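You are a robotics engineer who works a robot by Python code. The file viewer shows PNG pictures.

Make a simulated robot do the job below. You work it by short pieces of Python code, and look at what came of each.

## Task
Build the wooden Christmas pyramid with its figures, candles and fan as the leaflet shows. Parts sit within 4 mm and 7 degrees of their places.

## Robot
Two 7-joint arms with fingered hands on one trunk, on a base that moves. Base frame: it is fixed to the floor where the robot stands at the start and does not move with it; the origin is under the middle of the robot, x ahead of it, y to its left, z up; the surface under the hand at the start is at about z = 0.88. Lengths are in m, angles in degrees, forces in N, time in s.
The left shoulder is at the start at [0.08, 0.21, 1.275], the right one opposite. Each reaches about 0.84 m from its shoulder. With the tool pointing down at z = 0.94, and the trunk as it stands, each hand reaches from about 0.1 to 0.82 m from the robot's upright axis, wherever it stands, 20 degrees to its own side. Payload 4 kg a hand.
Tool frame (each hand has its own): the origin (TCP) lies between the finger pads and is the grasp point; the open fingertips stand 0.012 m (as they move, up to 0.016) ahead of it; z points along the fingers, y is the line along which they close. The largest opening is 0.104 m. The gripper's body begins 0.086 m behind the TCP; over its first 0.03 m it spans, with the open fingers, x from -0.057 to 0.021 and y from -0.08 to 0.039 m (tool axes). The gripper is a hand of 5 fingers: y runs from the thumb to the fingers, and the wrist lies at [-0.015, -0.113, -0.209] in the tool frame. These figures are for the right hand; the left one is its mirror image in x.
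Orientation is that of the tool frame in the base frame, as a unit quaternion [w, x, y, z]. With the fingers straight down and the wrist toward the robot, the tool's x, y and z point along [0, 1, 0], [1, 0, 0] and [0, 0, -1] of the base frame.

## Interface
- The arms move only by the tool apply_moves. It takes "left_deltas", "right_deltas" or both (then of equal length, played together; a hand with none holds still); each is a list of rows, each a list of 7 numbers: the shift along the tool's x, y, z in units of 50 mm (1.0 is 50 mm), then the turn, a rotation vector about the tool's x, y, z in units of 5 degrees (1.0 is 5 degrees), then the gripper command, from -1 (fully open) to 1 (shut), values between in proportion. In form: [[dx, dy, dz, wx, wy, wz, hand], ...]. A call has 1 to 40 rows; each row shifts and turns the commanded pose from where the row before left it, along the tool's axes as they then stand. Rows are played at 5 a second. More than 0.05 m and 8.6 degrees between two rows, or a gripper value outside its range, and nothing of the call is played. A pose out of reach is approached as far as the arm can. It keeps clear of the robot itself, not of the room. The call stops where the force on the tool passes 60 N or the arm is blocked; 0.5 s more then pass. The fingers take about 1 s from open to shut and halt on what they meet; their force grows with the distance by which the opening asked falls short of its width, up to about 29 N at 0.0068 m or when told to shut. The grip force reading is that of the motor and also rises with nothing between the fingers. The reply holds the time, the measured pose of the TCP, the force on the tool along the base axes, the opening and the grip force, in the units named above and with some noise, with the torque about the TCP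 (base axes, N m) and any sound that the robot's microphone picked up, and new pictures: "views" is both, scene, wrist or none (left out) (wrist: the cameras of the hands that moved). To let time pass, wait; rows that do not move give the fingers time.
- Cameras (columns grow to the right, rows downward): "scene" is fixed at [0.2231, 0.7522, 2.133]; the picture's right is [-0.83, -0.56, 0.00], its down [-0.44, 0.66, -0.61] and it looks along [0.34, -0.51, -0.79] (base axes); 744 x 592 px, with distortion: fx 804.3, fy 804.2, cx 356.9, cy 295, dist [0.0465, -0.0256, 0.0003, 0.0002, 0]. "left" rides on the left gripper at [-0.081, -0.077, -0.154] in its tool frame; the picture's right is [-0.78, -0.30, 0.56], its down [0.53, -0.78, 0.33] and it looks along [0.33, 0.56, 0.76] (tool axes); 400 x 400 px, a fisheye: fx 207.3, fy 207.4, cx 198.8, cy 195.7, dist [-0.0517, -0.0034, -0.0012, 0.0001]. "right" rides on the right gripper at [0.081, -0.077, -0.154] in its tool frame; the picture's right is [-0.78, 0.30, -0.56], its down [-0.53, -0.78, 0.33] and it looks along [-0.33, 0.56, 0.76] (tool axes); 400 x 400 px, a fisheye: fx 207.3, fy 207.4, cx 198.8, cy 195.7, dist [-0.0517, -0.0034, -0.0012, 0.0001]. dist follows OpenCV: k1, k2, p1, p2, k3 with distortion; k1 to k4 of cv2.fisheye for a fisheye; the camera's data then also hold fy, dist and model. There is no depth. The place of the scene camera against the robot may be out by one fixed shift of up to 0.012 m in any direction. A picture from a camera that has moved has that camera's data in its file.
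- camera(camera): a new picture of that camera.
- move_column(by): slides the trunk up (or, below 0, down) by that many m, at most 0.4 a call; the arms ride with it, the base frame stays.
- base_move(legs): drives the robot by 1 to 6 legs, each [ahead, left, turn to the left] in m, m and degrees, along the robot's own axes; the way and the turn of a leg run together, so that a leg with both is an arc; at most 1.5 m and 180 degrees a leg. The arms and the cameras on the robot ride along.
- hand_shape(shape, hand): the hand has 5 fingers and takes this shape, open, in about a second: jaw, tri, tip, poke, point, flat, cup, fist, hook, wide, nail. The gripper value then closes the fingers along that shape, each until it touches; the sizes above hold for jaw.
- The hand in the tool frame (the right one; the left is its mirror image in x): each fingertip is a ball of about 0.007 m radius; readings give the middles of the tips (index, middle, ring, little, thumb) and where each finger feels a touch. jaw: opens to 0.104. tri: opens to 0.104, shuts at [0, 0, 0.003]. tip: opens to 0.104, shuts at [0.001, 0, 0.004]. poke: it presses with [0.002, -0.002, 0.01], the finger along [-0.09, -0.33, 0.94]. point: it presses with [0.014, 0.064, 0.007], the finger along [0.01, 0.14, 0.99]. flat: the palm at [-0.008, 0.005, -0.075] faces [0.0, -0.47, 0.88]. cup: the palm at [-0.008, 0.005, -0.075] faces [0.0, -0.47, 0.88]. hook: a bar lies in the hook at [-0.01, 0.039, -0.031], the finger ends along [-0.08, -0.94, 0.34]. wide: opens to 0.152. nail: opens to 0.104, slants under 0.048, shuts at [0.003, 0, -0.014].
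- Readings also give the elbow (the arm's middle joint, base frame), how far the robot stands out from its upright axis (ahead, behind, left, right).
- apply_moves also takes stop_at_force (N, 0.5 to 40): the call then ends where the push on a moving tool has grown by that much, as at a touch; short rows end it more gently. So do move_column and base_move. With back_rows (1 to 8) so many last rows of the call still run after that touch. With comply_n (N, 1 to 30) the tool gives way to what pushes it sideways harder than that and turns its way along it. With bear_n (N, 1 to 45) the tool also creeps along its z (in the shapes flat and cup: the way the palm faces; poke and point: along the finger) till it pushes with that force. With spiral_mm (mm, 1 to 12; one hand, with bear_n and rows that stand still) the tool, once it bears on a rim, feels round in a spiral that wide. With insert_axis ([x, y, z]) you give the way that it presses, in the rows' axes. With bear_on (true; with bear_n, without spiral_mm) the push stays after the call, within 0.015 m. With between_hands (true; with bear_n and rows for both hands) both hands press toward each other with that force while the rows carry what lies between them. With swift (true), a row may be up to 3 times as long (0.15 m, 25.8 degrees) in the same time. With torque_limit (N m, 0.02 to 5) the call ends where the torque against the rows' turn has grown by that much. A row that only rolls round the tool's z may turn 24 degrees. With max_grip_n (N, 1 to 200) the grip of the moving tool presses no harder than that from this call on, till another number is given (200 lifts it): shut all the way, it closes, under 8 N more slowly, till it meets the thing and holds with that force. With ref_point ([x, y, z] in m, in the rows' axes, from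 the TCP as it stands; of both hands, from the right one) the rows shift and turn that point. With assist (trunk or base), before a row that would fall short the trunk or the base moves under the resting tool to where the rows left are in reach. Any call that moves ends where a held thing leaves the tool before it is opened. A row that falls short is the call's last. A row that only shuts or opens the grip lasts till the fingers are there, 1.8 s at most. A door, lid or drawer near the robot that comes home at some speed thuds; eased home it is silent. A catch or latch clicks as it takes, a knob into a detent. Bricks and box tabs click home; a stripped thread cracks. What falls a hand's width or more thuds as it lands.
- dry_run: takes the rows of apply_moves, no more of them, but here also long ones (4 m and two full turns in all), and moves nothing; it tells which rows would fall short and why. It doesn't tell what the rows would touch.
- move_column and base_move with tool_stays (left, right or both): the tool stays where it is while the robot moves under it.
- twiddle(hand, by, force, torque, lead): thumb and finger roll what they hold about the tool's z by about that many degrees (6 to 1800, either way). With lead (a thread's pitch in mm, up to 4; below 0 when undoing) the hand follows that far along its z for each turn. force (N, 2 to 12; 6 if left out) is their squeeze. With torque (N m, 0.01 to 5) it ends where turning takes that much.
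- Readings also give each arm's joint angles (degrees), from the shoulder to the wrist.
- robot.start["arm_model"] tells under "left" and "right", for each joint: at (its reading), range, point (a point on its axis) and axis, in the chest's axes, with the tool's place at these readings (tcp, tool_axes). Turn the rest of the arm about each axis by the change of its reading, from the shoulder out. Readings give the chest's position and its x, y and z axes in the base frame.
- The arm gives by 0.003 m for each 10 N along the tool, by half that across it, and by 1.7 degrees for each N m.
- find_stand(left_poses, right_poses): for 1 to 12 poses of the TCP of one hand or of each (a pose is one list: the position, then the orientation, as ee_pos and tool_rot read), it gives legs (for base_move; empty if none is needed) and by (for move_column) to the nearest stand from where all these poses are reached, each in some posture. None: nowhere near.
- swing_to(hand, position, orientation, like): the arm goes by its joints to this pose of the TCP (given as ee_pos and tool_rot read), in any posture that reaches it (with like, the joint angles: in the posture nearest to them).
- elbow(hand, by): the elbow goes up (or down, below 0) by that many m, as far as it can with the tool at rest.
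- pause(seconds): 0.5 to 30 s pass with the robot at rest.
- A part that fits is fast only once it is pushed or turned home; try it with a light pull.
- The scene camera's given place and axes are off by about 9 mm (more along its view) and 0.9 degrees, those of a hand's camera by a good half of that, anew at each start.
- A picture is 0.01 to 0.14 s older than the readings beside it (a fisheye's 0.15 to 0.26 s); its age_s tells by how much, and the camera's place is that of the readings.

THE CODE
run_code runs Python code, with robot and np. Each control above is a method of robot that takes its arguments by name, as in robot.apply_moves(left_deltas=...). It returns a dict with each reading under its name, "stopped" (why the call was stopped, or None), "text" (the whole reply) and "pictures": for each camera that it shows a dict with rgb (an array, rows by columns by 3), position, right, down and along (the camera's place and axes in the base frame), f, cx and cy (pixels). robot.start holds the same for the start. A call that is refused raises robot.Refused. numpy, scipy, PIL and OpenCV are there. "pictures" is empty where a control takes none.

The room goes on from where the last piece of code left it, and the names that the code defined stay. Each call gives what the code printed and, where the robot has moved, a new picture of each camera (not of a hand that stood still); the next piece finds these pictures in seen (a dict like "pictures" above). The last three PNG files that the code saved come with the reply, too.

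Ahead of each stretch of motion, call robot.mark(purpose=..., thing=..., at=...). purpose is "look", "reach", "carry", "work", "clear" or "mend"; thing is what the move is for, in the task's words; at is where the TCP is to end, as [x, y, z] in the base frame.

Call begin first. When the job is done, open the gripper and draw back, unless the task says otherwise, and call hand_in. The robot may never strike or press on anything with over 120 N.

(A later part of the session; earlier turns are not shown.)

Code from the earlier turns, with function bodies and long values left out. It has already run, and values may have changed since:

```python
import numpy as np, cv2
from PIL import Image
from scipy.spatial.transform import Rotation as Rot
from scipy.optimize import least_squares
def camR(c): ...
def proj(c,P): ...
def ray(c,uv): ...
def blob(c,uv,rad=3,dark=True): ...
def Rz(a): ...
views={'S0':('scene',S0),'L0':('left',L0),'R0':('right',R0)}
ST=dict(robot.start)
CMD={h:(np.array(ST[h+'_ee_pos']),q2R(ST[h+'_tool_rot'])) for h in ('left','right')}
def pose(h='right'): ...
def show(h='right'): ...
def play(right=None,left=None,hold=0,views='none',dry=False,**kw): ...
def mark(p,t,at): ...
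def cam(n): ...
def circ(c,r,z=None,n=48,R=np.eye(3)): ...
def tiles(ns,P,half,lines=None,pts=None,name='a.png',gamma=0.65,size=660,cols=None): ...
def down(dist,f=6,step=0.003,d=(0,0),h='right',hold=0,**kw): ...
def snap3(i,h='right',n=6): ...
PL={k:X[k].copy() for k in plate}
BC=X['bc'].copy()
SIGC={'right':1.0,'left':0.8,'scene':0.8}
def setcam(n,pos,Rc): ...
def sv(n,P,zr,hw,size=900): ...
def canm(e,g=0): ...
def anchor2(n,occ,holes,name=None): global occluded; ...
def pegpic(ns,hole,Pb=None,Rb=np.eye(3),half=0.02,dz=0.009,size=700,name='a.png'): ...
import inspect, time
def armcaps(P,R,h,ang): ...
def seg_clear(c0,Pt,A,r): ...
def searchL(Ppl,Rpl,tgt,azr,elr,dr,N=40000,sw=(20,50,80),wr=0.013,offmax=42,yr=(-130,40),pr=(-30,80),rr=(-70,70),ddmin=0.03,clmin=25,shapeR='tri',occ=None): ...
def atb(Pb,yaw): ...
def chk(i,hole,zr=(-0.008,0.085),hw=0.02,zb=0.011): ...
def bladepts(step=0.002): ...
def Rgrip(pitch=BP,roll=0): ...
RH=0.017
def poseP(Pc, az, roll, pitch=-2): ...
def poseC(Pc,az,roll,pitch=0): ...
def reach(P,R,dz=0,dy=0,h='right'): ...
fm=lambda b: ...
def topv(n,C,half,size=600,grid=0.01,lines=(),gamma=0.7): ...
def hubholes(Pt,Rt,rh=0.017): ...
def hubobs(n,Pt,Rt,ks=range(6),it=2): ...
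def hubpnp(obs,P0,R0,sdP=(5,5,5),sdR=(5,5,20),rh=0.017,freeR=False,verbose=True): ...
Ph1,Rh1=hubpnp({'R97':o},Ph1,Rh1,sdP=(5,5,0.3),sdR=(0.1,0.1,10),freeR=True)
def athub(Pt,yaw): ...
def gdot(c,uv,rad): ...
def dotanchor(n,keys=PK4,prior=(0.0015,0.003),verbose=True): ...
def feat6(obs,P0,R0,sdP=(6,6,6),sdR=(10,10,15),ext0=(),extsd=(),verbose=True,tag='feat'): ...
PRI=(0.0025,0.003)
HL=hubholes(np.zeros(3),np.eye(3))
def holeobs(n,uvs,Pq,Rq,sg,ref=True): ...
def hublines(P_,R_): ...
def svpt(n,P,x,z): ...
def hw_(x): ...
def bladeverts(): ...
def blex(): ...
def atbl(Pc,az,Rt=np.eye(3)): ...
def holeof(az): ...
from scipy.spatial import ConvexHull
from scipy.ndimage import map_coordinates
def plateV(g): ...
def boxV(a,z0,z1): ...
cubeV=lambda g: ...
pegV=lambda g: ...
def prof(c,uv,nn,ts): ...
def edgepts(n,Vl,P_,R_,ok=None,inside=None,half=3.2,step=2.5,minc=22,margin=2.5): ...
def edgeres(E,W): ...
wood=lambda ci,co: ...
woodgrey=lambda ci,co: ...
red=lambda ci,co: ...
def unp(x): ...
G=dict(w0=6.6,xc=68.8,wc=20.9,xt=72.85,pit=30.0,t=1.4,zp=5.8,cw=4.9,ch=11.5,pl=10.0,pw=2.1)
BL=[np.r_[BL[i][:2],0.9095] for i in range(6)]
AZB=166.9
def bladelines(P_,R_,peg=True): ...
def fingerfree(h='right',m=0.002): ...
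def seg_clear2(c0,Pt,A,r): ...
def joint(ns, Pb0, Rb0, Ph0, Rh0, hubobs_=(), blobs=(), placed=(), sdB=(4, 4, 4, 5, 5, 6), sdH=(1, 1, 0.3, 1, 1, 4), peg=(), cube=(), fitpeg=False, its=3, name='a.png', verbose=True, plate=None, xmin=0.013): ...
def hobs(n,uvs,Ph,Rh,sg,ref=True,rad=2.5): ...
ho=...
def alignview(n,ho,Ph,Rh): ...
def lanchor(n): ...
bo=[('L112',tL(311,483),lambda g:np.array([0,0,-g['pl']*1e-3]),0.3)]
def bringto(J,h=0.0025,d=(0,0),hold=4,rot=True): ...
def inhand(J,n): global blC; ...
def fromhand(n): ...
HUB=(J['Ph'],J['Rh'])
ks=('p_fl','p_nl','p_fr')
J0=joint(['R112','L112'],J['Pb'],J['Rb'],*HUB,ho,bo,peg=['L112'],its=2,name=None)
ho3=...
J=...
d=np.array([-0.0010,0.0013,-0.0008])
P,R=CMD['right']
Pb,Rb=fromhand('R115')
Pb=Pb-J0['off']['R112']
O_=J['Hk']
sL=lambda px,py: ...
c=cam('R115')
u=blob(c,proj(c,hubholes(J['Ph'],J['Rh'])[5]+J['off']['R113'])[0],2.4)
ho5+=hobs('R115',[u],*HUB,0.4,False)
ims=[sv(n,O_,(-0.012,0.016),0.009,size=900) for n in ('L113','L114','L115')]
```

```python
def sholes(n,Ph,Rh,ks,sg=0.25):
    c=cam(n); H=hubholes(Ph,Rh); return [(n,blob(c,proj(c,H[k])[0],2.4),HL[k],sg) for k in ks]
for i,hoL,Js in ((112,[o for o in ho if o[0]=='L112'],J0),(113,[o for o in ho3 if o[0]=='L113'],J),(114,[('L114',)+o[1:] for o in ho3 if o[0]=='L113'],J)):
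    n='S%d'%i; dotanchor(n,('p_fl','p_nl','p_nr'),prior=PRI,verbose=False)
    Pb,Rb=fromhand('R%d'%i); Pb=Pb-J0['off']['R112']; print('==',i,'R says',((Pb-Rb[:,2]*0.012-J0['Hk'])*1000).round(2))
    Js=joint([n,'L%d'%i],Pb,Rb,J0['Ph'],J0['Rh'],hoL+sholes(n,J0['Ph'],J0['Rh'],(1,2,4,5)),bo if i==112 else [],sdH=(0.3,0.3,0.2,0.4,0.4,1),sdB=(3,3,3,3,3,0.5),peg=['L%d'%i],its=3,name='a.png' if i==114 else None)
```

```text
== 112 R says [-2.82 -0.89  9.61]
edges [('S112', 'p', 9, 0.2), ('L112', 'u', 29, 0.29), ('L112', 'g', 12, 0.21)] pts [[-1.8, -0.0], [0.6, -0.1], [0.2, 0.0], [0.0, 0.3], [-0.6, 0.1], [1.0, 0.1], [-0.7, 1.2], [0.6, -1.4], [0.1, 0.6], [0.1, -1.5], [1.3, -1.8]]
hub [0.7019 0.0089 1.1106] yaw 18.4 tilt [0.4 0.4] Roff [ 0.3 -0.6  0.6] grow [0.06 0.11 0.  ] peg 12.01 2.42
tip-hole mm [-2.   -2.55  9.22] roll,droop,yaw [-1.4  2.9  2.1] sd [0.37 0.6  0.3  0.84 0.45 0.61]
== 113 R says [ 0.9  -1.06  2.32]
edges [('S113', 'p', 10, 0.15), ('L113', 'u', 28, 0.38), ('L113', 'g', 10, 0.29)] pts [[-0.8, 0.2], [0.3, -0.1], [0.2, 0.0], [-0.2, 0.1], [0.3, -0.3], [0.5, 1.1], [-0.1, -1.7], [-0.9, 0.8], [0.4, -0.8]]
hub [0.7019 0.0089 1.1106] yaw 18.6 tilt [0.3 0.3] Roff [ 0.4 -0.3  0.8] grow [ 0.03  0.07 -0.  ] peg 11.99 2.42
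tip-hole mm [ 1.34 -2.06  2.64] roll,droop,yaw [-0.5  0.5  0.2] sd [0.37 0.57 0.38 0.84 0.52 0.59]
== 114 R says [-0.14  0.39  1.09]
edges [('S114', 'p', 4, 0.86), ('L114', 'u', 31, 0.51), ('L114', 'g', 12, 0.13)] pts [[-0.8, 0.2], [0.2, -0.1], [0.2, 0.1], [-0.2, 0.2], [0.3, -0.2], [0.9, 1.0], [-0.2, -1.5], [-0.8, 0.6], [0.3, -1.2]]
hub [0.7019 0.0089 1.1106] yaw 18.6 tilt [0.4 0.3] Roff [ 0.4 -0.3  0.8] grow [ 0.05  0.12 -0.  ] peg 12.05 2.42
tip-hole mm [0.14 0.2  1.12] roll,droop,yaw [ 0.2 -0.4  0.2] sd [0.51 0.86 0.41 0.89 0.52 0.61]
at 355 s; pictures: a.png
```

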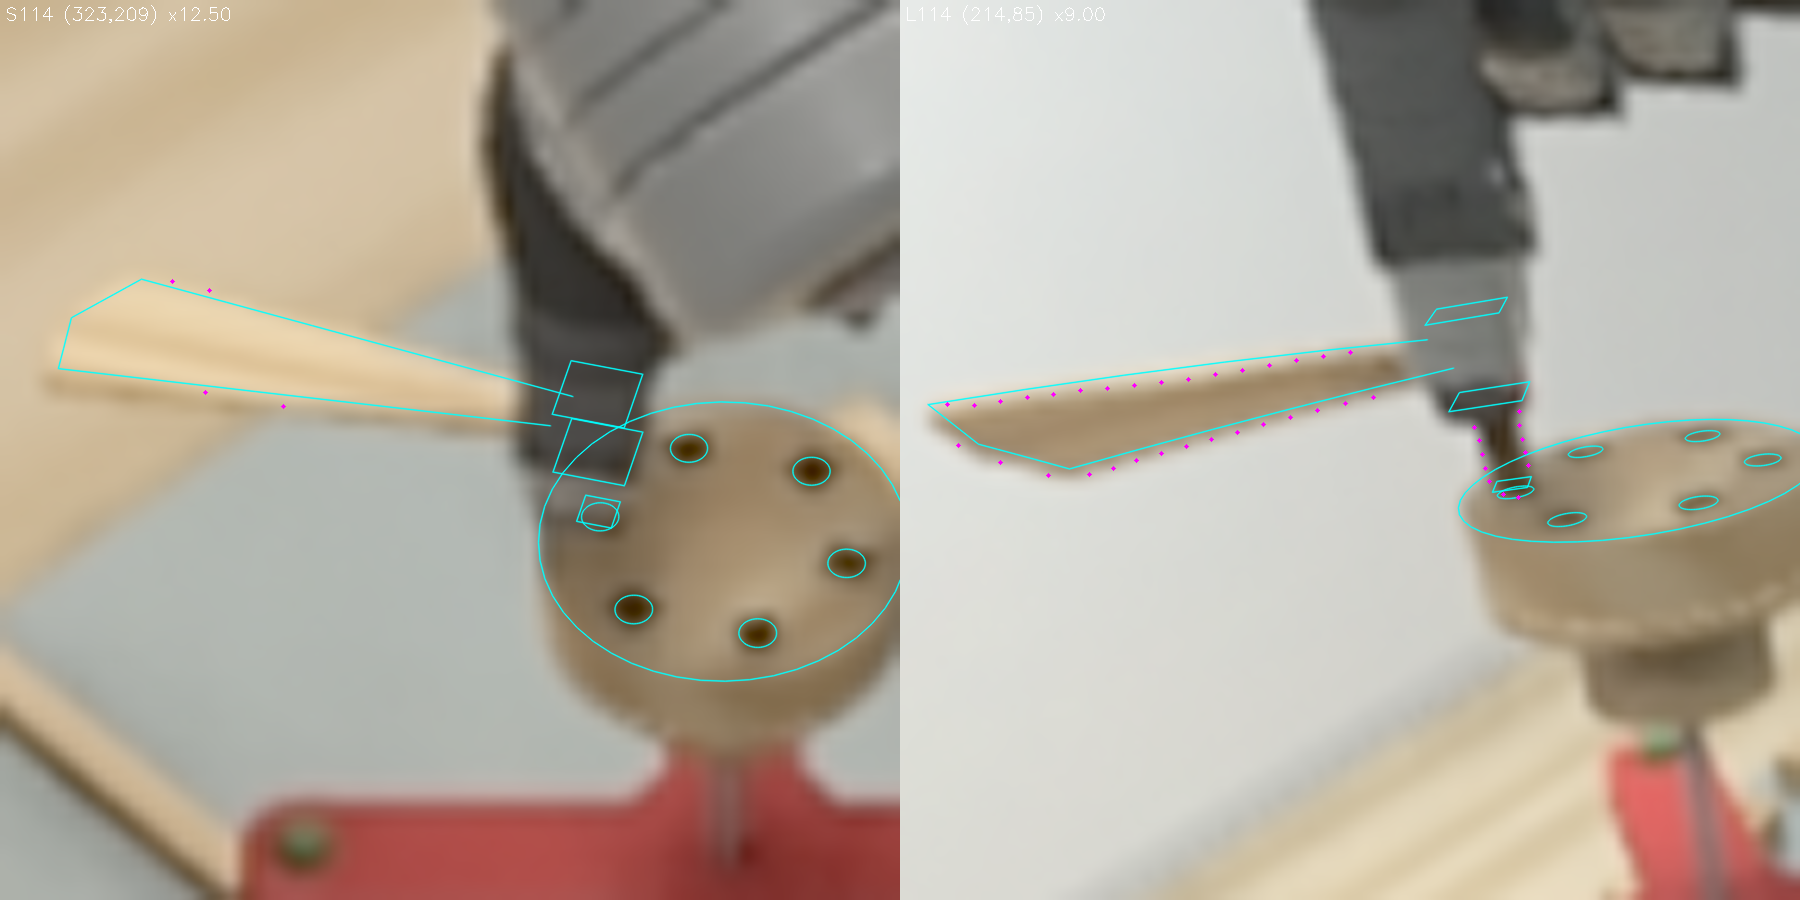

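```python
def rimprobe(n,Ph,Rh,r_,z,angs,half=3.0,chroma=True):
    c=cam(n); out=[]
    for a in angs:
        u=Rz(a)[:,0]; Q=Ph+Rh@(u*r_+[0,0,z]); uv=proj(c,Q)[0]; t=proj(c,Ph+Rh@(Rz(a+1)[:,0]*r_+[0,0,z]))[0]-uv; t/=np.linalg.norm(t); nn=np.array([t[1],-t[0]])
        du=proj(c,Q+Rh@u*1e-3)[0]-uv
        if nn@du<0: nn=-nn
        ts=np.linspace(-half,half,33); p=prof(c,uv,nn,ts); ci,co=p[:5].mean(0),p[-5:].mean(0); dv=ci-co; al=(p-co)@dv/(dv@dv)
        out.append((a,round((ts[0]+np.trapezoid(np.clip(al,-0.1,1.1),ts))/(nn@du),2),round(np.linalg.norm(dv)),ci.round().astype(int).tolist(),co.round().astype(int).tolist()))
    return out
Ph,Rh=J0['Ph'],J0['Rh']; Rt_=Rh@Rz(-18.9)
for n in ('S112','S107','R106','R112'):
    if n[0]=='S': dotanchor(n,('p_fl','p_nl','p_nr'),prior=PRI,verbose=False)
    ks_={'S112':(1,2,3,4,5),'S107':range(6),'R106':range(6),'R112':(2,3)}[n]
    alignview(n,sholes(n,Ph,Rh,ks_),Ph,Rh); v=cam(n)['position']-Ph; a0=np.degrees(np.arctan2(v[1],v[0]))
    print(n,'cam az',round(a0)); print('  far top',[o[:3] for o in rimprobe(n,Ph,Rt_,0.0247,0,np.round(a0+180+np.arange(-80,81,20)))]); print('  near low',[o[:3] for o in rimprobe(n,Ph,Rt_,0.0247,-0.0135,np.round(a0+np.arange(-80,81,20)))])
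tiles(['S107','R106','R112'],Ph-[0,0,0.005],0.034,size=630,gamma=0.6,lines=[circ(Ph,0.0247),circ(Ph-[0,0,0.0135],0.0247)]+[cl_ for k in range(6) for cl_ in [(np.vstack([boxV(2.5,0,0)[:4],boxV(2.5,0,0)[:1]])+[RH,0,0])@(Rh@Rz(60*k)).T+Ph]])
```

```text
S112 cam az 123
  far top [(np.float64(223.0), np.float64(1.42), 55), (np.float64(243.0), np.float64(0.49), 78), (np.float64(263.0), np.float64(-2.33), 165), (np.float64(283.0), np.float64(0.35), 74), (np.float64(303.0), np.float64(-1.36), 57), (np.float64(323.0), np.float64(4.02), 41), (np.float64(343.0), np.float64(-2.18), 56), (np.float64(363.0), np.float64(1.26), 126), (np.float64(383.0), np.float64(-0.58), 139)]
  near low [(np.float64(43.0), np.float64(-0.46), 111), (np.float64(63.0), np.float64(-0.31), 132), (np.float64(83.0), np.float64(-0.45), 136), (np.float64(103.0), np.float64(0.26), 87), (np.float64(123.0), np.float64(0.88), 30), (np.float64(143.0), np.float64(-0.28), 37), (np.float64(163.0), np.float64(-0.1), 144), (np.float64(183.0), np.float64(-0.07), 132), (np.float64(203.0), np.float64(0.96), 86)]
S107 cam az 123
  far top [(np.float64(223.0), np.float64(0.77), 261), (np.float64(243.0), np.float64(0.44), 229), (np.float64(263.0), np.float64(2.63), 92), (np.float64(283.0), np.float64(1.57), 229), (np.float64(303.0), np.float64(1.52), 108), (np.float64(323.0), np.float64(3.97), 63), (np.float64(343.0), np.float64(0.64), 175), (np.float64(363.0), np.float64(1.26), 81), (np.float64(383.0), np.float64(1.51), 49)]
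  near low [(np.float64(43.0), np.float64(-0.24), 55), (np.float64(63.0), np.float64(0.01), 111), (np.float64(83.0), np.float64(-0.4), 128), (np.float64(103.0), np.float64(0.3), 83), (np.float64(123.0), np.float64(1.41), 26), (np.float64(143.0), np.float64(-0.55), 41), (np.float64(163.0), np.float64(-0.51), 89), (np.float64(183.0), np.float64(-0.35), 42), (np.float64(203.0), np.float64(-1.98), 123)]
R106 cam az -172
  far top [(np.float64(-72.0), np.float64(0.06), 55), (np.float64(-52.0), np.float64(1.88), 23), (np.float64(-32.0), np.float64(-1.21), 42), (np.float64(-12.0), np.float64(1.63), 30), (np.float64(8.0), np.float64(-0.22), 40), (np.float64(28.0), np.float64(-0.95), 56), (np.float64(48.0), np.float64(0.71), 61), (np.float64(68.0), np.float64(-0.23), 100), (np.float64(88.0), np.float64(0.03), 118)]
  near low [(np.float64(-252.0), np.float64(-0.11), 106), (np.float64(-232.0), np.float64(-0.21), 117), (np.float64(-212.0), np.float64(1.52), 34), (np.float64(-192.0), np.float64(1.02), 47), (np.float64(-172.0), np.float64(0.86), 76), (np.float64(-152.0), np.float64(0.38), 47), (np.float64(-132.0), np.float64(0.21), 57), (np.float64(-112.0), np.float64(0.41), 62), (np.float64(-92.0), np.float64(0.71), 51)]
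R112 cam az 67
  far top [(np.float64(167.0), np.float64(0.35), 4), (np.float64(187.0), np.float64(-0.81), 13), (np.float64(207.0), np.float64(-0.24), 4), (np.float64(227.0), np.float64(-0.9), 5), (np.float64(247.0), np.float64(-0.17), 110), (np.float64(267.0), np.float64(-1.74), 58), (np.float64(287.0), np.float64(-2.08), 41), (np.float64(307.0), np.float64(-2.35), 13), (np.float64(327.0), np.float64(0.01), 68)]
  near low [(np.float64(-13.0), np.float64(-1.12), 60), (np.float64(7.0), np.float64(0.07), 29), (np.float64(27.0), np.float64(0.03), 12), (np.float64(47.0), np.float64(1.71), 18), (np.float64(67.0), np.float64(0.86), 43), (np.float64(87.0), np.float64(1.19), 48), (np.float64(107.0), np.float64(0.86), 83), (np.float64(127.0), np.float64(2.97), 28), (np.float64(147.0), np.float64(2.33), 54)]
at 355 s; pictures: a.png
```

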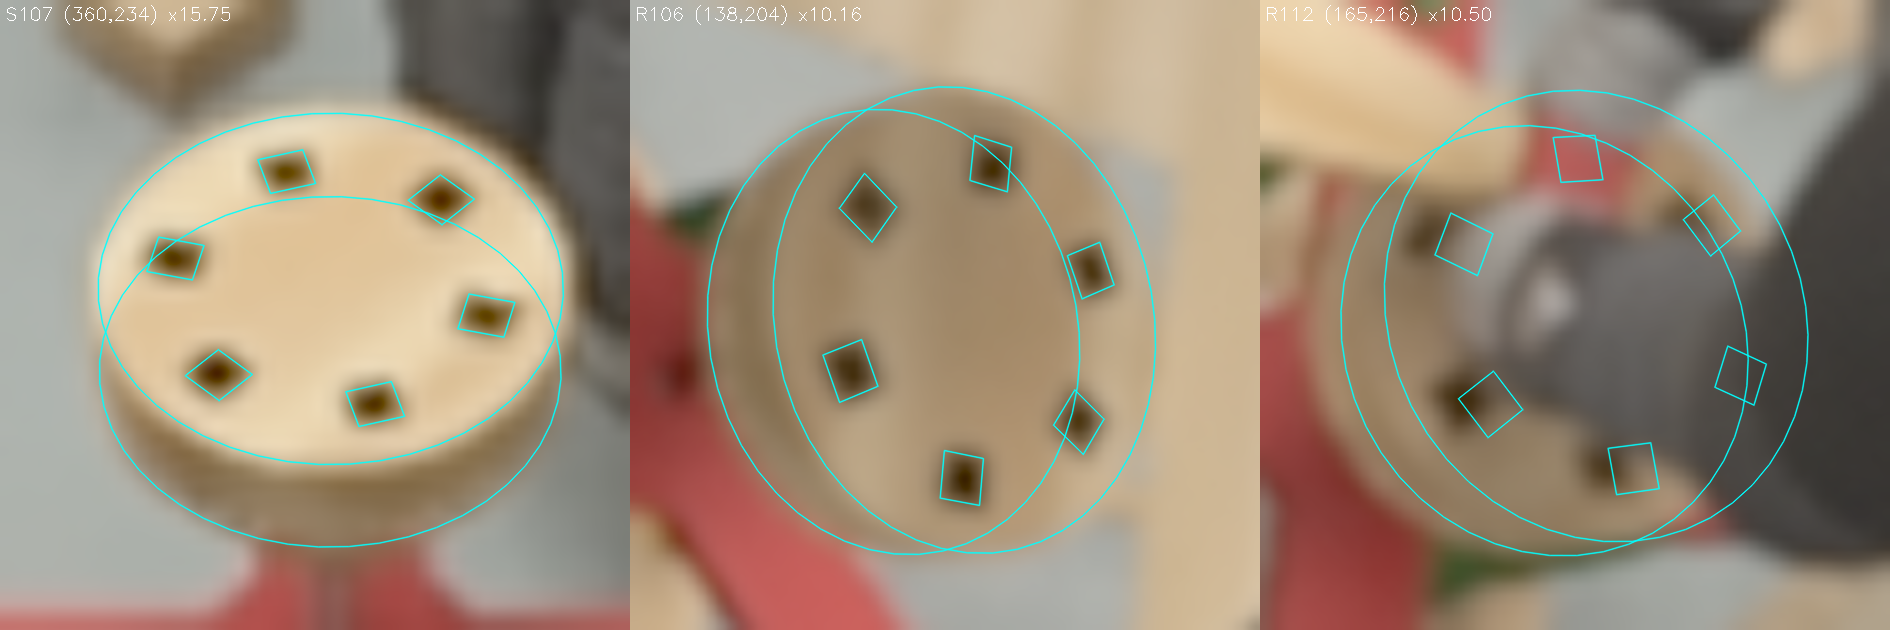

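```python
dotanchor('R112',ks,prior=PRI,verbose=False)
def peck(d,depth=0.0135,up=0.002,f=2.2):
    P,R=CMD['right']; d=np.array([d[0],d[1],0.]); n=int(np.ceil((depth+up)/0.0015))
    ps=[(P+[0,0,up],R,1.0),(P+[0,0,up+0.0003]+d*0.7,R,1.0),(P+[0,0,up]+d,R,1.0),(P+[0,0,up]+d,R,1.0)]
    r=play(right=ps)
    P2=P+[0,0,up]+d; ps=[(P2-[0,0,(depth+up)*(i+1)/n],R,1.0) for i in range(n)]
    r=play(right=ps,stop_at_force=f); show('right'); print('below the last stop mm',round((P[2]-pose('right')[0][2])*1000,1)); return r
mark('mend','fan blade',CMD['right'][0]-[0,0,0.012])
r=peck((-0.0005,0.0009))
ns=snap3(116); lanchor('L116'); dotanchor('R116',ks,prior=PRI)
Pb,Rb=fromhand('R116'); Pb=Pb-J0['off']['R112']; print('by hand motion: tip-hole',((Pb-Rb[:,2]*0.012-J0['Hk'])*1000).round(2),ST['right_touch'])
Image.fromarray(sv('L116',J['Hk'],(-0.035,0.035),0.06,size=800)).save('a.png')
```

```text
t 357.1 right P [0.7175 0.0157 1.1359] err mm [0. 0. 0.] rot err [0. 0. 0.] F [0.2, -0.7, 0.2] T [0.02, 0.01, 0.03] w 0.0055 gf 8.9 stopped stopped in row 3 (right hand): the force on the tool changed by as much as was asked; the commanded pose now lies on the row's line, as far along as the tool got
below the last stop mm 0.1
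fine right [0.7177 0.0156 1.136 ] vs cmd mm [ 0.2 -0.1  0.1] deg [ 0.04 -0.04 -0.01]
L116 shift px [-0.04 -0.07] cc 0.999
R116 dots dv [ 1.  -0.6  2.1  0.5  1.8  2.6] res [[0.06, 0.06], [-0.25, -0.03], [0.15, -0.03]]
by hand motion: tip-hole [-0.42 -0.45 -1.52] [[0.0013, 0.0063, 0.0042], None, None, None, [-0.0002, -0.0042, 0.0032]]
at 357 s; pictures: scene, a.png
```

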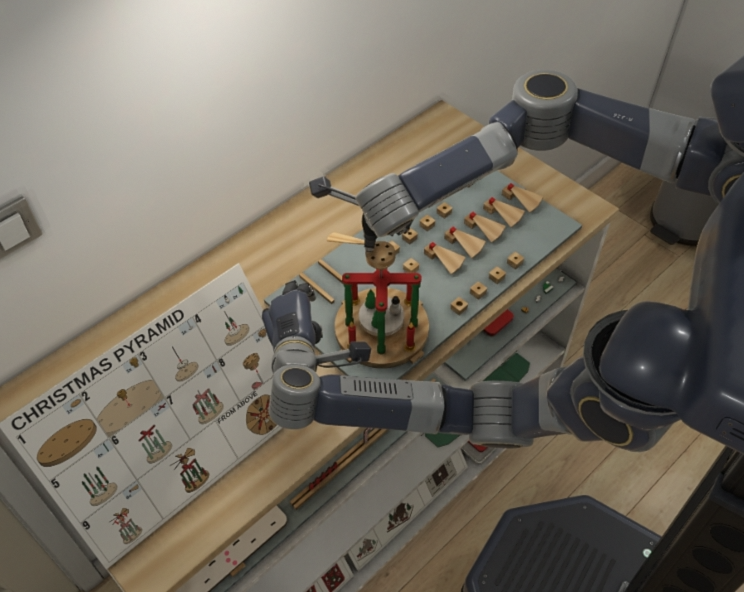

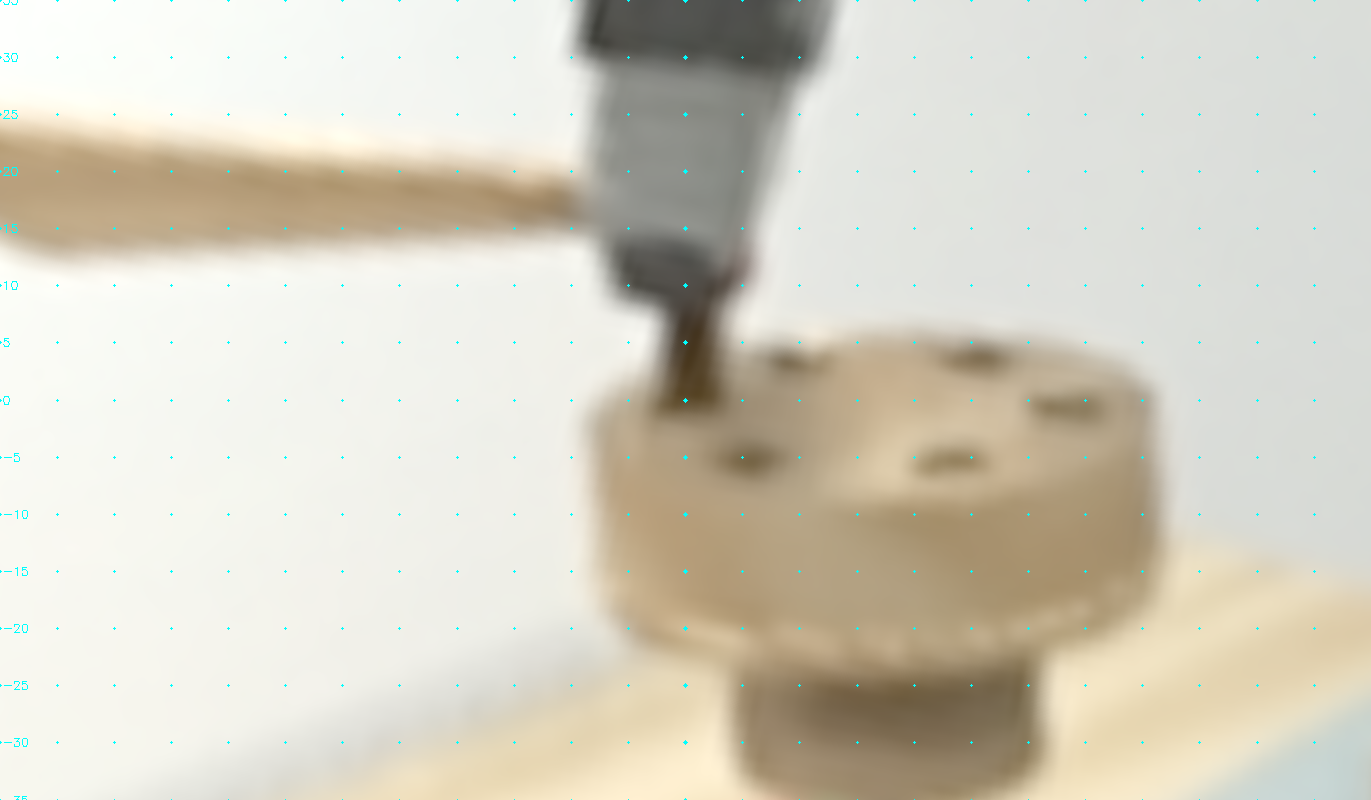

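```python
def track(na,nb,Q,half,init=None,mask=None):
    # pixel shift of the patch round Q from view na to view nb
    ca=cam(na); u=proj(ca,Q)[0]; x0,y0=np.round(u).astype(int); hx,hy=half if not np.isscalar(half) else (half,half)
    A=views[na][1]['f32'].astype(np.float32); B=views[nb][1]['f32'].astype(np.float32); yy,xx=np.mgrid[y0-hy:y0+hy+1,x0-hx:x0+hx+1].astype(np.float32); Ta=A[y0-hy:y0+hy+1,x0-hx:x0+hx+1]
    def f(p):
        Tb=np.stack([map_coordinates(B[...,k],[yy+p[1],xx+p[0]],order=3,mode='nearest') for k in range(3)],-1) if False else cv2.remap(B,xx+np.float32(p[0]),yy+np.float32(p[1]),cv2.INTER_CUBIC)
        return ((Tb*Ta.mean()/Tb.mean()-Ta)/6).ravel()
    best=min(((np.abs(f(np.array([a,b]))).sum(),a,b) for a in np.arange(-3,3.1) + (0 if init is None else init[0]) for b in np.arange(-3,3.1)+(0 if init is None else init[1])))
    s=least_squares(f,np.array(best[1:],float),jac=lambda x:np.stack([(f(x+0.15*e_)-f(x-0.15*e_))/0.3 for e_ in np.eye(2)],1),loss='soft_l1'); return u,s.x
def motion(ia,ib,pts,cams='LS',init3=np.zeros(3)):
    obs=[]
    for cm,(Q,half) in zip(cams,pts):
        na,nb=cm+str(ia),cm+str(ib); u,sh=track(na,nb,Q,half,proj(cam(nb),Q+init3)[0]-proj(cam(na),Q)[0]); obs.append((cam(nb),Q,u+sh))
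    f=lambda x:np.concatenate([(proj(c,Q+x*1e-3)[0]-u)/0.1 for c,Q,u in obs])
    s=least_squares(f,np.zeros(3),jac=lambda x:np.stack([(f(x+0.05*e_)-f(x-0.05*e_))/0.1 for e_ in np.eye(3)],1)); return s.x,s.fun
def sanchor(n,ref='S113'):
    u,sh=track(ref,n,np.r_[PL['p_nl'][:2],1.04]*0.5+np.r_[BC[:2],1.04]*0.5,(30,14)); c=cam(ref); r0,r1=ray(c,u),ray(c,u+sh); setcam(n,c['position'],Rot.from_rotvec(np.cross(r1,r0)).as_matrix()@camR(c)); return sh
def hubfit(i,Ph,Rh,ksS,ksL,sdP=(1,1,0.2),sdR=(2.5,2.5,4),verbose=False):
    o={'S%d'%i:hubobs('S%d'%i,Ph,Rh,ksS)}; cL=cam('L%d'%i); H=hubholes(Ph,Rh); ob=[('S%d'%i,'pt',u,HL[k],0.2) for k,u in o['S%d'%i].items()]+[('L%d'%i,'pt',blob(cL,proj(cL,H[k])[0],2.4),HL[k],0.35) for k in ksL]
    for z in (-0.004,-0.008,-0.012): ob+=[('L%d'%i,'side',sidept('L%d'%i,Ph,Rh,0.0249,z,sg_),0.0249,0.25) for sg_ in (-1,1)]
    for z in (-0.024,-0.028): ob+=[('L%d'%i,'side',sidept('L%d'%i,Ph,Rh,0.0133,z,sg_),0.0133,0.25) for sg_ in (-1,1)]
    P_,R_,_=feat6(ob,Ph,Rh,sdP=sdP,sdR=sdR,verbose=verbose); return P_,R_
def sidept(n,Ph,Rh,r_,z,sg_,half=2.6):
    c=cam(n); C=Ph+Rh[:,2]*z; v=C-c['position']; s_=np.cross(v,Rh[:,2]); s_*=sg_/np.linalg.norm(s_); uv=proj(c,C+s_*r_)[0]; nn=proj(c,C+s_*(r_+0.001))[0]-uv; nn/=np.linalg.norm(nn)
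    ts=np.linspace(-half,half,27); p=prof(c,uv,nn,ts); ci,co=p[:4].mean(0),p[-4:].mean(0); dv=ci-co; al=(p-co)@dv/(dv@dv); return uv+nn*(ts[0]+np.trapezoid(np.clip(al,-0.1,1.1),ts))
alignview('S113',sholes('S113',J0['Ph'],J0['Rh'],(1,2,4,5)),J0['Ph'],J0['Rh'])
tip113=J0['Hk']+np.array([1.15,-1.6,2.5])*1e-3
thumbQ=tip113+Rz(19)@[0.001,0.022,0.040]
tiles(['L113','S113'],thumbQ,0.03,size=500,lines=[circ(thumbQ,0.001)])
for i in (113,114,115,116):
    if i!=113: sanchor('S%d'%i)
    Ph_,Rh_=hubfit(i,J0['Ph'],J0['Rh'],(1,2,4,5),(1,2,3,4,5)); m,res=motion(113,i,[(thumbQ,(12,10)),(thumbQ-[0,0,0.003],(8,8))])
    d=(tip113+m*1e-3-Ph_-Rh_[:,0]*RH)*1000; print(i,'hand',m.round(2),res.round(1),'hub',((Ph_-J0['Ph'])*1000).round(2),np.degrees(Rh_[:2,2]).round(1),np.degrees(np.arctan2(Rh_[1,0],Rh_[0,0])).round(1),'tip-hole (rad,tan,z)',(d@Rz(19)).round(2))
```

```text
113 hand [0. 0. 0.] [0. 0. 0. 0.] hub [ 0.07 -0.15 -0.1 ] [0.9 0.2] 18.6 tip-hole (rad,tan,z) [ 0.56 -1.62  2.74]
114 hand [-1.47  2.39  0.32] [ 0.4 -0.1 -0.7 -0.1] hub [ 0.06 -0.09 -0.11] [1.  0.1] 18.5 tip-hole (rad,tan,z) [-0.07  1.06  3.09]
115 hand [-1.05  1.64 -2.96] [-0.2  0.   0.3  0. ] hub [ 0.13  0.01 -0.06] [2.9 1.4] 18.8 tip-hole (rad,tan,z) [0.01 0.06 0.42]
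116 hand [-1.47  1.31 -2.86] [-0.7  0.2  1.1  0.1] hub [ 0.88  0.39 -0.09] [3.3 1.3] 18.7 tip-hole (rad,tan,z) [-1.32 -0.2   0.66]
at 357 s; pictures: a.png
```

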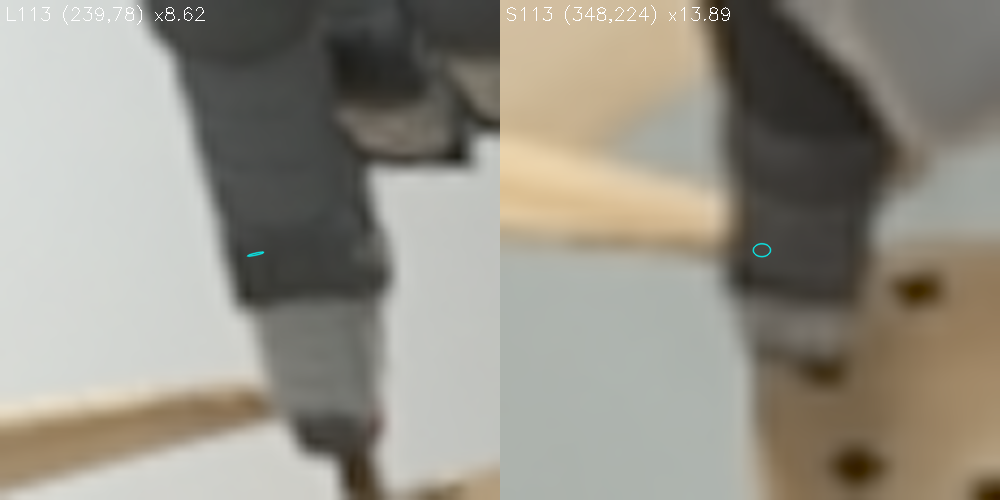

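```python
def rect(n,C,R_,half,res=0.0001):
    c=cam(n); g=np.arange(-half,half+1e-9,res); xx,yy=np.meshgrid(g,g,indexing='ij'); uv=proj(c,C+np.stack([xx,yy,0*xx],-1).reshape(-1,3)@R_.T).reshape(len(g),len(g),2).astype(np.float32)
    return g,cv2.remap(c['f32'].astype(np.float32),uv[...,0],uv[...,1],cv2.INTER_CUBIC)
from scipy.special import erf
def fitsq(n,C,R_):
    g,I=rect(n,C,R_,0.0055,0.00025); I=I.mean(2); g=g*1e3; xx,yy=np.meshgrid(g,g,indexing='ij')
    def f(p):
        x0,y0,wx,wy,sx,sy,a,b,bx,by=p; m=0.25*(erf((xx-x0+wx/2)/sx/1.414)-erf((xx-x0-wx/2)/sx/1.414))*(erf((yy-y0+wy/2)/sy/1.414)-erf((yy-y0-wy/2)/sy/1.414))
        return ((b+bx*xx+by*yy)*(1-m)+a*m-I).ravel()
    s=least_squares(f,[0,0,5,5,1,1,I.min(),I.max(),0,0]); return s.x[:8].round(2)
for n,Pq_,Rq_ in (('R97',Ph1,Rh1),('R106',J0['Ph'],J0['Rh'])):
    for k in range(6): print(n,k,fitsq(n,hubholes(Pq_,Rq_)[k],Rq_@Rz(60*k)))
c=cam('L112'); v=J0['Pb']-c['position']; v[2]=0; v/=np.linalg.norm(v); s_=np.cross(v,[0,0,1])
for z in np.arange(-0.004,-0.0145,-0.001):
    Q=J0['Pb']+J0['Rb'][:,2]*z; ts=np.linspace(-0.006,0.006,61); uv=proj(c,Q+ts[:,None]*s_); p=map_coordinates(c['f32'].mean(2),[uv[:,1],uv[:,0]],order=3); bg=(p[0]+p[-1])/2
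    print(round(z*1e3,1),'min',p.min().round(),'bg',bg.round(),'width',(np.trapezoid(bg-p,ts)*1e3/(bg-45)).round(2),'centre',((ts*(bg-p)).sum()/(bg-p).sum()*1e3).round(2))
```

```text
R97 0 [-0.05  0.14  5.6   5.6   1.31  1.21 17.43 91.87]
R97 1 [  0.13   0.     5.48   5.45   1.08   1.28   9.24 117.48]
R97 2 [  0.16   0.01   5.67   5.55   1.07   1.14  22.29 134.18]
R97 3 [  0.02  -0.07   5.24   5.58   1.23   0.99  11.47 120.56]
R97 4 [ 0.05  0.11  5.58  5.28  0.93  1.24  3.78 88.  ]
R97 5 [ 0.03  0.06  5.56  5.46  1.25  1.1  23.99 82.83]
R106 0 [  0.04   0.02   4.86   5.69   1.64   1.11   8.02 110.24]
R106 1 [-0.27 -0.28  4.86  5.32  1.6   1.4   0.63 90.42]
R106 2 [ 0.1  -0.01  5.66  5.46  1.23  1.3  21.17 89.16]
R106 3 [ -0.04  -0.05   5.22   5.53   1.51   1.06   7.43 101.2 ]
R106 4 [  0.12   0.26   5.46   5.13   1.25   1.42   2.05 104.49]
R106 5 [ -0.06   0.02   5.27   5.48   1.48   1.21  13.26 119.51]
-4.0 min 31.0 bg 171.0 width 7.14 centre -0.05
-5.0 min 34.0 bg 179.0 width 6.35 centre 0.24
-6.0 min 37.0 bg 178.0 width 5.95 centre 0.3
-7.0 min 36.0 bg 176.0 width 5.84 centre 0.28
-8.0 min 35.0 bg 175.0 width 5.86 centre 0.24
-9.0 min 35.0 bg 175.0 width 5.9 centre 0.23
-10.0 min 36.0 bg 175.0 width 5.93 centre 0.23
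-11.0 min 42.0 bg 175.0 width 5.64 centre 0.25
-12.0 min 76.0 bg 175.0 width 4.22 centre 0.22
-13.0 min 134.0 bg 175.0 width 1.85 centre 0.28
-14.0 min 166.0 bg 175.0 width 0.26 centre 2.3
at 357 s; pictures: none, as the robot has not moved
```

```python
def feel(pts,az,f=1.5,tail=5,**kw):
    # pts: (radial, tangential) mm from where the hand stands
    P,R=CMD['right']; ps=[(P+Rz(az)@np.array([a,b,0])*1e-3,R,1.0) for a,b in pts]; z0=P[2]
    r=play(right=ps,hold=tail,bear_n=f,insert_axis=[float(v) for v in R.T@[0,0,-1]],**kw); show('right'); print('sank mm',round((z0-pose('right')[0][2])*1000,1)); return r
n_=18; pts=[(0.3+2.1*i/(n_-1),0.9*np.sin(np.pi/2*i)*(i<n_-1)) for i in range(n_)]
mark('mend','fan blade',CMD['right'][0]-[0,0,0.012])
try: r=feel(pts,19); print(r['text'][:300]); print({k:v for k,v in r.items() if k.startswith('right') and ('force' in k or 'touch' in k) or 'sound' in k})
except robot.Refused as e: print('refused',e)
ns=snap3(117); lanchor('L117'); sanchor('S117')
Image.fromarray(sv('L117',J['Hk'],(-0.035,0.035),0.06,size=800)).save('a.png')
```

```text
t 361.9 right P [0.7211 0.0169 1.1345] err mm [0. 0. 0.] rot err [0. 0. 0.] F [0.8, 0.9, 1.6] T [-0.03, 0.03, 0.0] w 0.0053 gf 8.8 stopped None
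sank mm 1.5
t: 361.9
left_ee_pos: [0.7419, 0.153, 1.0727]
left_tool_rot: [0.327, 0.855, 0.401, -0.032]
left_force: [0.3, 0.0, -0.8]
left_mean force: [0.24, -0.2, 0.05]
left_ft_torque: [0.0, -0.02, 0.03]
left_gripper_width: 0.0365
left_gripper_force: 0.0
left_shape: tri
left_fingertips: [[-0.0082, 0.0243, 0.0045
{'right_force': [0.8, 0.9, 1.6], 'right_mean force': [0.26, 0.28, 1.54], 'right_gripper_force': 8.8, 'right_touch': [[0.0001, 0.0064, 0.0043], None, None, None, [-0.0007, -0.0038, 0.0033]]}
fine right [0.7205 0.0162 1.1351] vs cmd mm [-0.6 -0.7  0.6] deg [-0.01 -0.01 -0.01]
L117 shift px [-0.57  0.23] cc 0.995
at 362 s; pictures: scene, a.png
```

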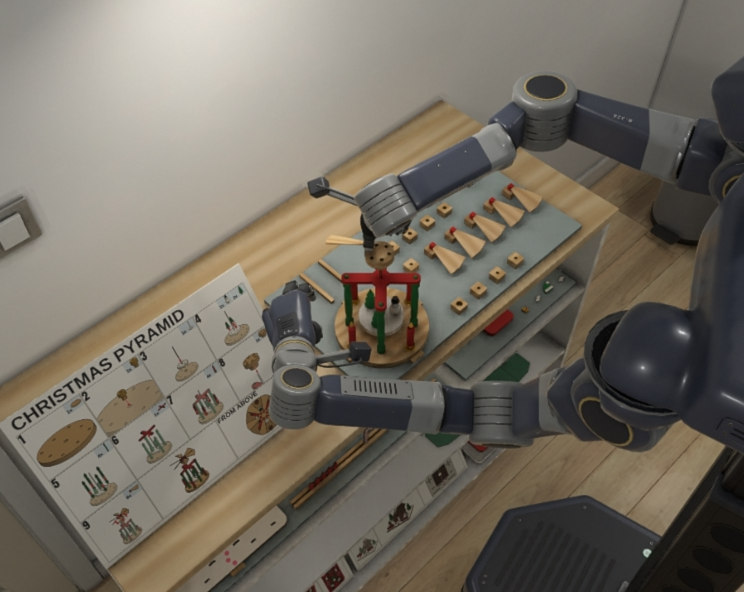

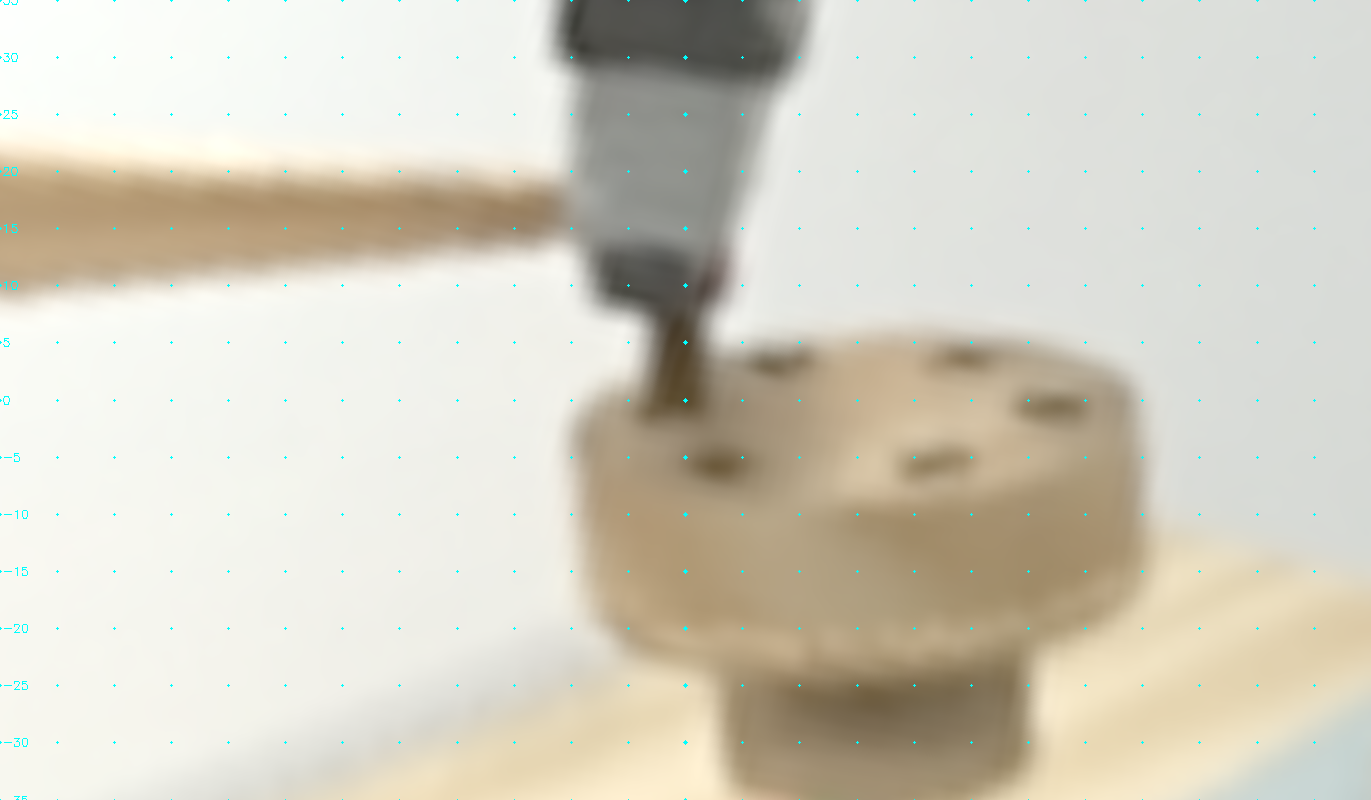

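```python
def axview(n,Pb,Rb,xr=(-0.012,0.08),hw=0.022,k=10000,z=None):
    c=cam(n); C=Pb+Rb[:,2]*(G['zp']*1e-3 if z is None else z); a=Rb[:,0]; s_=np.cross(a,C-c['position']); s_/=np.linalg.norm(s_)
    if s_[2]<0: s_=-s_
    yy,xx=np.mgrid[hw:-hw:int(2*hw*k)*1j,xr[0]:xr[1]:int((xr[1]-xr[0])*k)*1j]; uv=proj(c,(C+xx[...,None]*a+yy[...,None]*s_).reshape(-1,3)).reshape(*xx.shape,2).astype(np.float32)
    I=cv2.remap(c['f32'].astype(np.float32),uv[...,0],uv[...,1],cv2.INTER_CUBIC); A=np.clip((I-30)*1.25,0,255).astype(np.uint8).copy()
    nrm=np.cross(a,s_)
    for V in (plateV(G)[:5],plateV(G)[5:]):
        W=V@Rb.T+Pb; d=W-c['position']; Q=c['position']+d*(((C-c['position'])@nrm)/(d@nrm))[:,None]-C
        for i in range(4):
            for u in np.linspace(0,1,9 if i in (0,3) else 3): q=Q[i]+(Q[i+1]-Q[i])*u; cv2.circle(A,(int((q@a-xr[0])*k),int((hw-q@s_)*k)),1,(0,0,255),-1)
    cv2.putText(A,n,(5,18),0,0.6,(255,255,255),1); return A
Ph,Rh=J0['Ph'],J0['Rh']
dotanchor('S112',('p_fl','p_nl','p_nr'),prior=PRI,verbose=False); alignview('S112',sholes('S112',Ph,Rh,(1,2,3,4,5)),Ph,Rh)
Pb3,Rb3=fromhand('R113'); Pb3=Pb3-J0['off']['R112']
Image.fromarray(np.vstack([np.hstack([axview('S112',J0['Pb'],J0['Rb']),axview('S113',Pb3,Rb3)]),np.hstack([axview('R112',J0['Pb']+J0['off']['R112'],J0['Rb']),axview('L112',J0['Pb'],J0['Rb'])])])).save('a.png')
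```

```text
at 362 s; pictures: a.png
```

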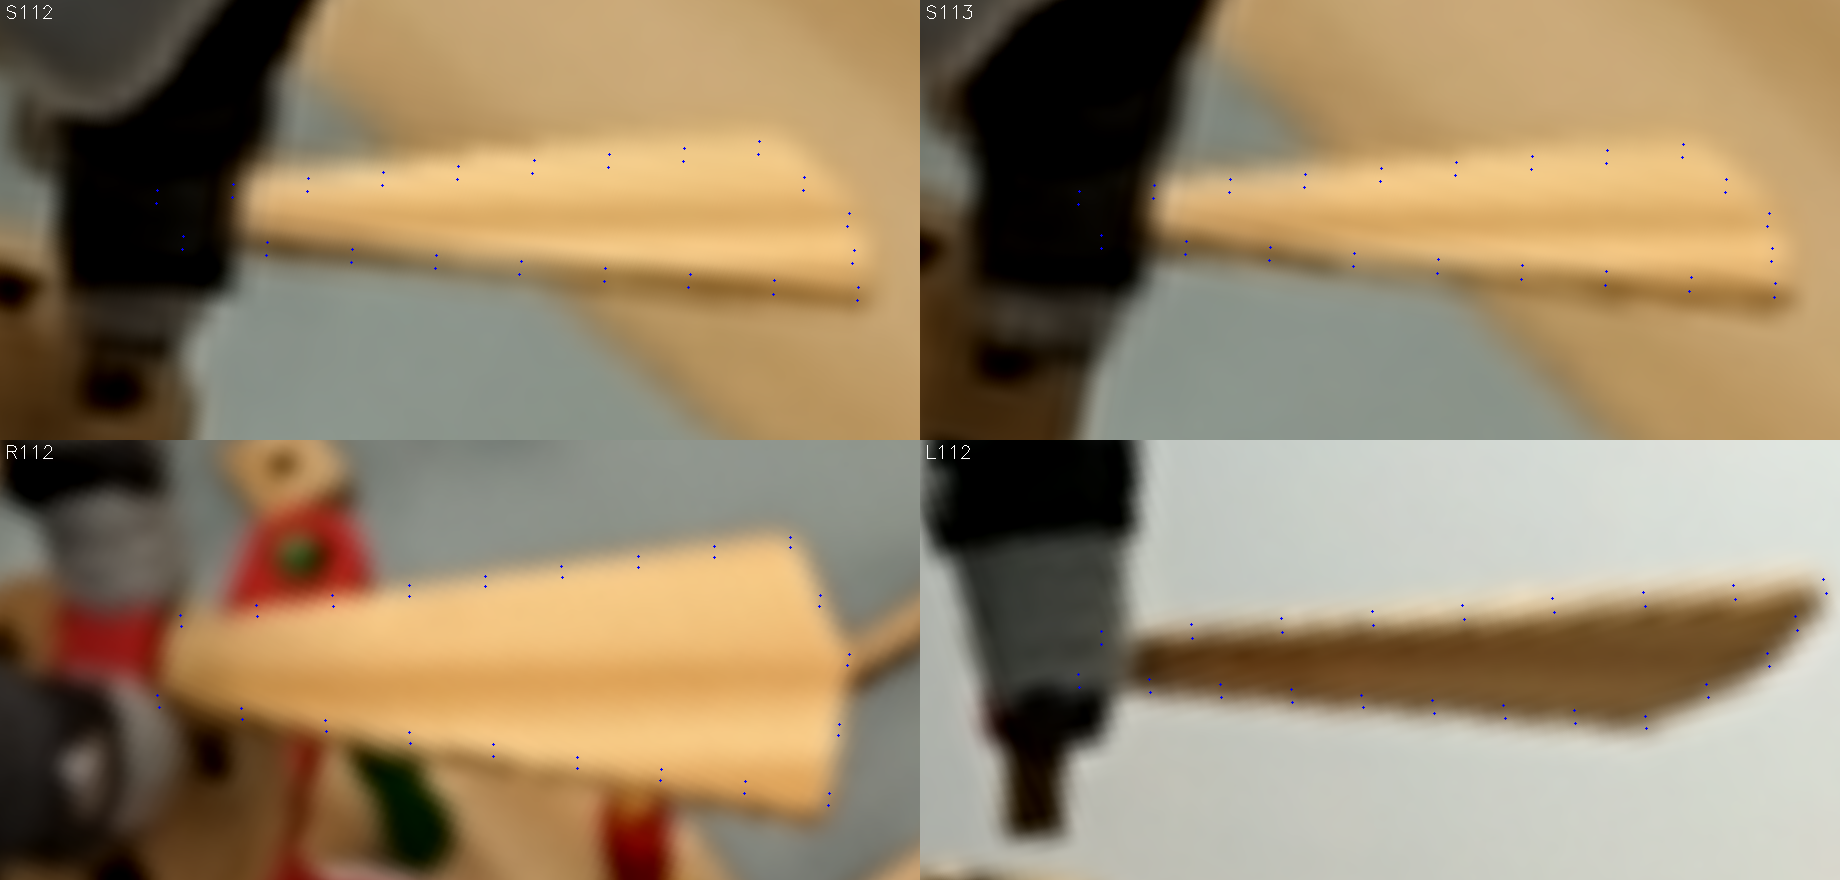

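```python
print(SIGC)
from scipy.special import ndtr
def edgepts2(n,Vl,P_,R_,ok=None,inside=None,rng_=2.0,step=2.5,margin=3.0,minc=18,maxr=0.09):
    # thick plate (first half top face, second half bottom face); three-level profile fit
    c=cam(n); W=Vl@R_.T+P_; d=W-c['position']; ax=d.mean(0); ax/=np.linalg.norm(ax); e1=np.cross(ax,[0.3,0.1,1]); e1/=np.linalg.norm(e1); e2=np.cross(ax,e1); m_=len(Vl)//2
    h=ConvexHull(np.c_[d@e1,d@e2]/(d@ax)[:,None]).vertices; uc=proj(c,W.mean(0))[0]; out=[]; H_,W_=c['f32'].shape[:2]; sg_=SGP[views[n][0]]
    for i,j in zip(h,np.roll(h,-1)):
        if (i<m_)!=(j<m_): continue
        L=np.linalg.norm(np.diff(proj(c,W[[i,j]]),axis=0))
        if L<2*margin: continue
        i2,j2=(i+m_)%(2*m_),(j+m_)%(2*m_)
        for u in np.linspace(margin/L,1-margin/L,max(1,int((L-2*margin)/step)+1)):
            ql=Vl[i]+(Vl[j]-Vl[i])*u
            if ok is not None and not ok(ql,ql@R_.T+P_,c): continue
            uv,u2,u3=proj(c,np.array([W[i]+(W[j]-W[i])*u,W[i]+(W[j]-W[i])*(u+0.01),W[i2]+(W[j2]-W[i2])*u])); t=(u2-uv)/np.linalg.norm(u2-uv); nn=np.array([t[1],-t[0]])
            if nn@(uv-uc)<0: nn=-nn
            nf=np.cross(W[1]-W[0],W[2]-W[0]); seen=((c['position']-W[0])@nf)*((W[0]-W[m_])@nf)>0   # top face seen
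            b=max(0,(uv-u3)@nn) if (i<m_)!=seen else 0.0
            if views[n][0]!='scene' and np.hypot(uv[0]-c['cx'],uv[1]-c['cy'])>197 or min(uv)<7 or uv[0]>W_-8 or uv[1]>H_-8: continue
            ts=np.arange(-b-2.8,3.01,0.35); p=np.mean([prof(c,uv+t*o,nn,ts) for o in (-0.8,0,0.8)],0); best=None
            for t0 in np.arange(-rng_,rng_+0.01,0.08):
                A1=ndtr((ts-t0)/sg_); A0=1-ndtr((ts-t0+b)/sg_); Ab=1-A0-A1
                for k in (np.arange(0.4,1.01,0.08) if seen else np.arange(1.0,2.3,0.15)) if b>0.3 else (1.0,):
                    A=np.c_[A0+k*Ab,A1]; X_=np.linalg.solve(A.T@A+1e-6*np.eye(2),A.T@p); e=((A@X_-p)**2).mean()
                    if best is None or e<best[0]: best=(e,t0,k,X_)
            e,t0,k,X_=best; cn=max(np.linalg.norm(X_[0]-X_[1]),np.linalg.norm(X_[0]*k-X_[1]))
            if cn<minc or abs(t0)>rng_-0.1 or np.sqrt(e)>maxr*cn or (inside and not inside(X_[0],X_[1])): continue
            m=uv+nn*t0; r_=ray(c,m); sg=np.sign(np.cross(r_,W[j]-W[i])@(W.mean(0)-c['position']))
            out.append((n,i,j,r_,c['position'],sg,m,min(1,cn/60),(k,b,np.sqrt(e))))
    return out
SGP={'right':1.15,'left':0.85,'scene':0.85}
t0_=time.time()
for tt in (1.5,2.0,2.5,3.0):
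    g=dict(G,t=tt); o=[]
    for n,P_,R_ in (('R112',J0['Pb']+J0['off']['R112'],J0['Rb']),('L112',J0['Pb'],J0['Rb']),('S112',J0['Pb'],J0['Rb']),('R107',BL[2]+[0.0006,0,0.0015],Rz(AZB))):
        e=edgepts2(n,plateV(g),P_,R_,ok=lambda q,w,c:q[0]>0.016,inside=wood,step=5); eb=[q[8] for q in e if q[8][1]>0.3]; o.append((n,len(e),len(eb),np.round(np.median(eb,0),2).tolist() if eb else None))
    print(tt,o)
print(time.time()-t0_)
```

```text
{'right': 1.0, 'left': 0.8, 'scene': 0.8}
1.5 [('R112', 25, 11, [0.56, 1.27, 2.56]), ('L112', 18, 9, [1.45, 1.24, 2.67]), ('S112', 9, 6, [0.44, 0.86, 4.48]), ('R107', 30, 12, [0.4, 0.32, 1.71])]
2.0 [('R112', 25, 11, [0.64, 1.71, 2.96]), ('L112', 18, 9, [1.3, 1.66, 3.34]), ('S112', 11, 6, [0.52, 1.15, 3.84]), ('R107', 30, 12, [0.4, 0.43, 1.58])]
2.5 [('R112', 22, 8, [0.76, 2.12, 3.48]), ('L112', 18, 9, [1.15, 2.07, 3.85]), ('S112', 11, 6, [0.6, 1.43, 4.21]), ('R107', 30, 12, [0.4, 0.54, 1.66])]
3.0 [('R112', 20, 6, [0.92, 2.55, 3.53]), ('L112', 15, 6, [1.08, 2.46, 3.78]), ('S112', 11, 6, [0.64, 1.72, 4.37]), ('R107', 30, 12, [0.4, 0.65, 1.53])]
6.729163408279419
at 362 s; pictures: none, as the robot has not moved
```

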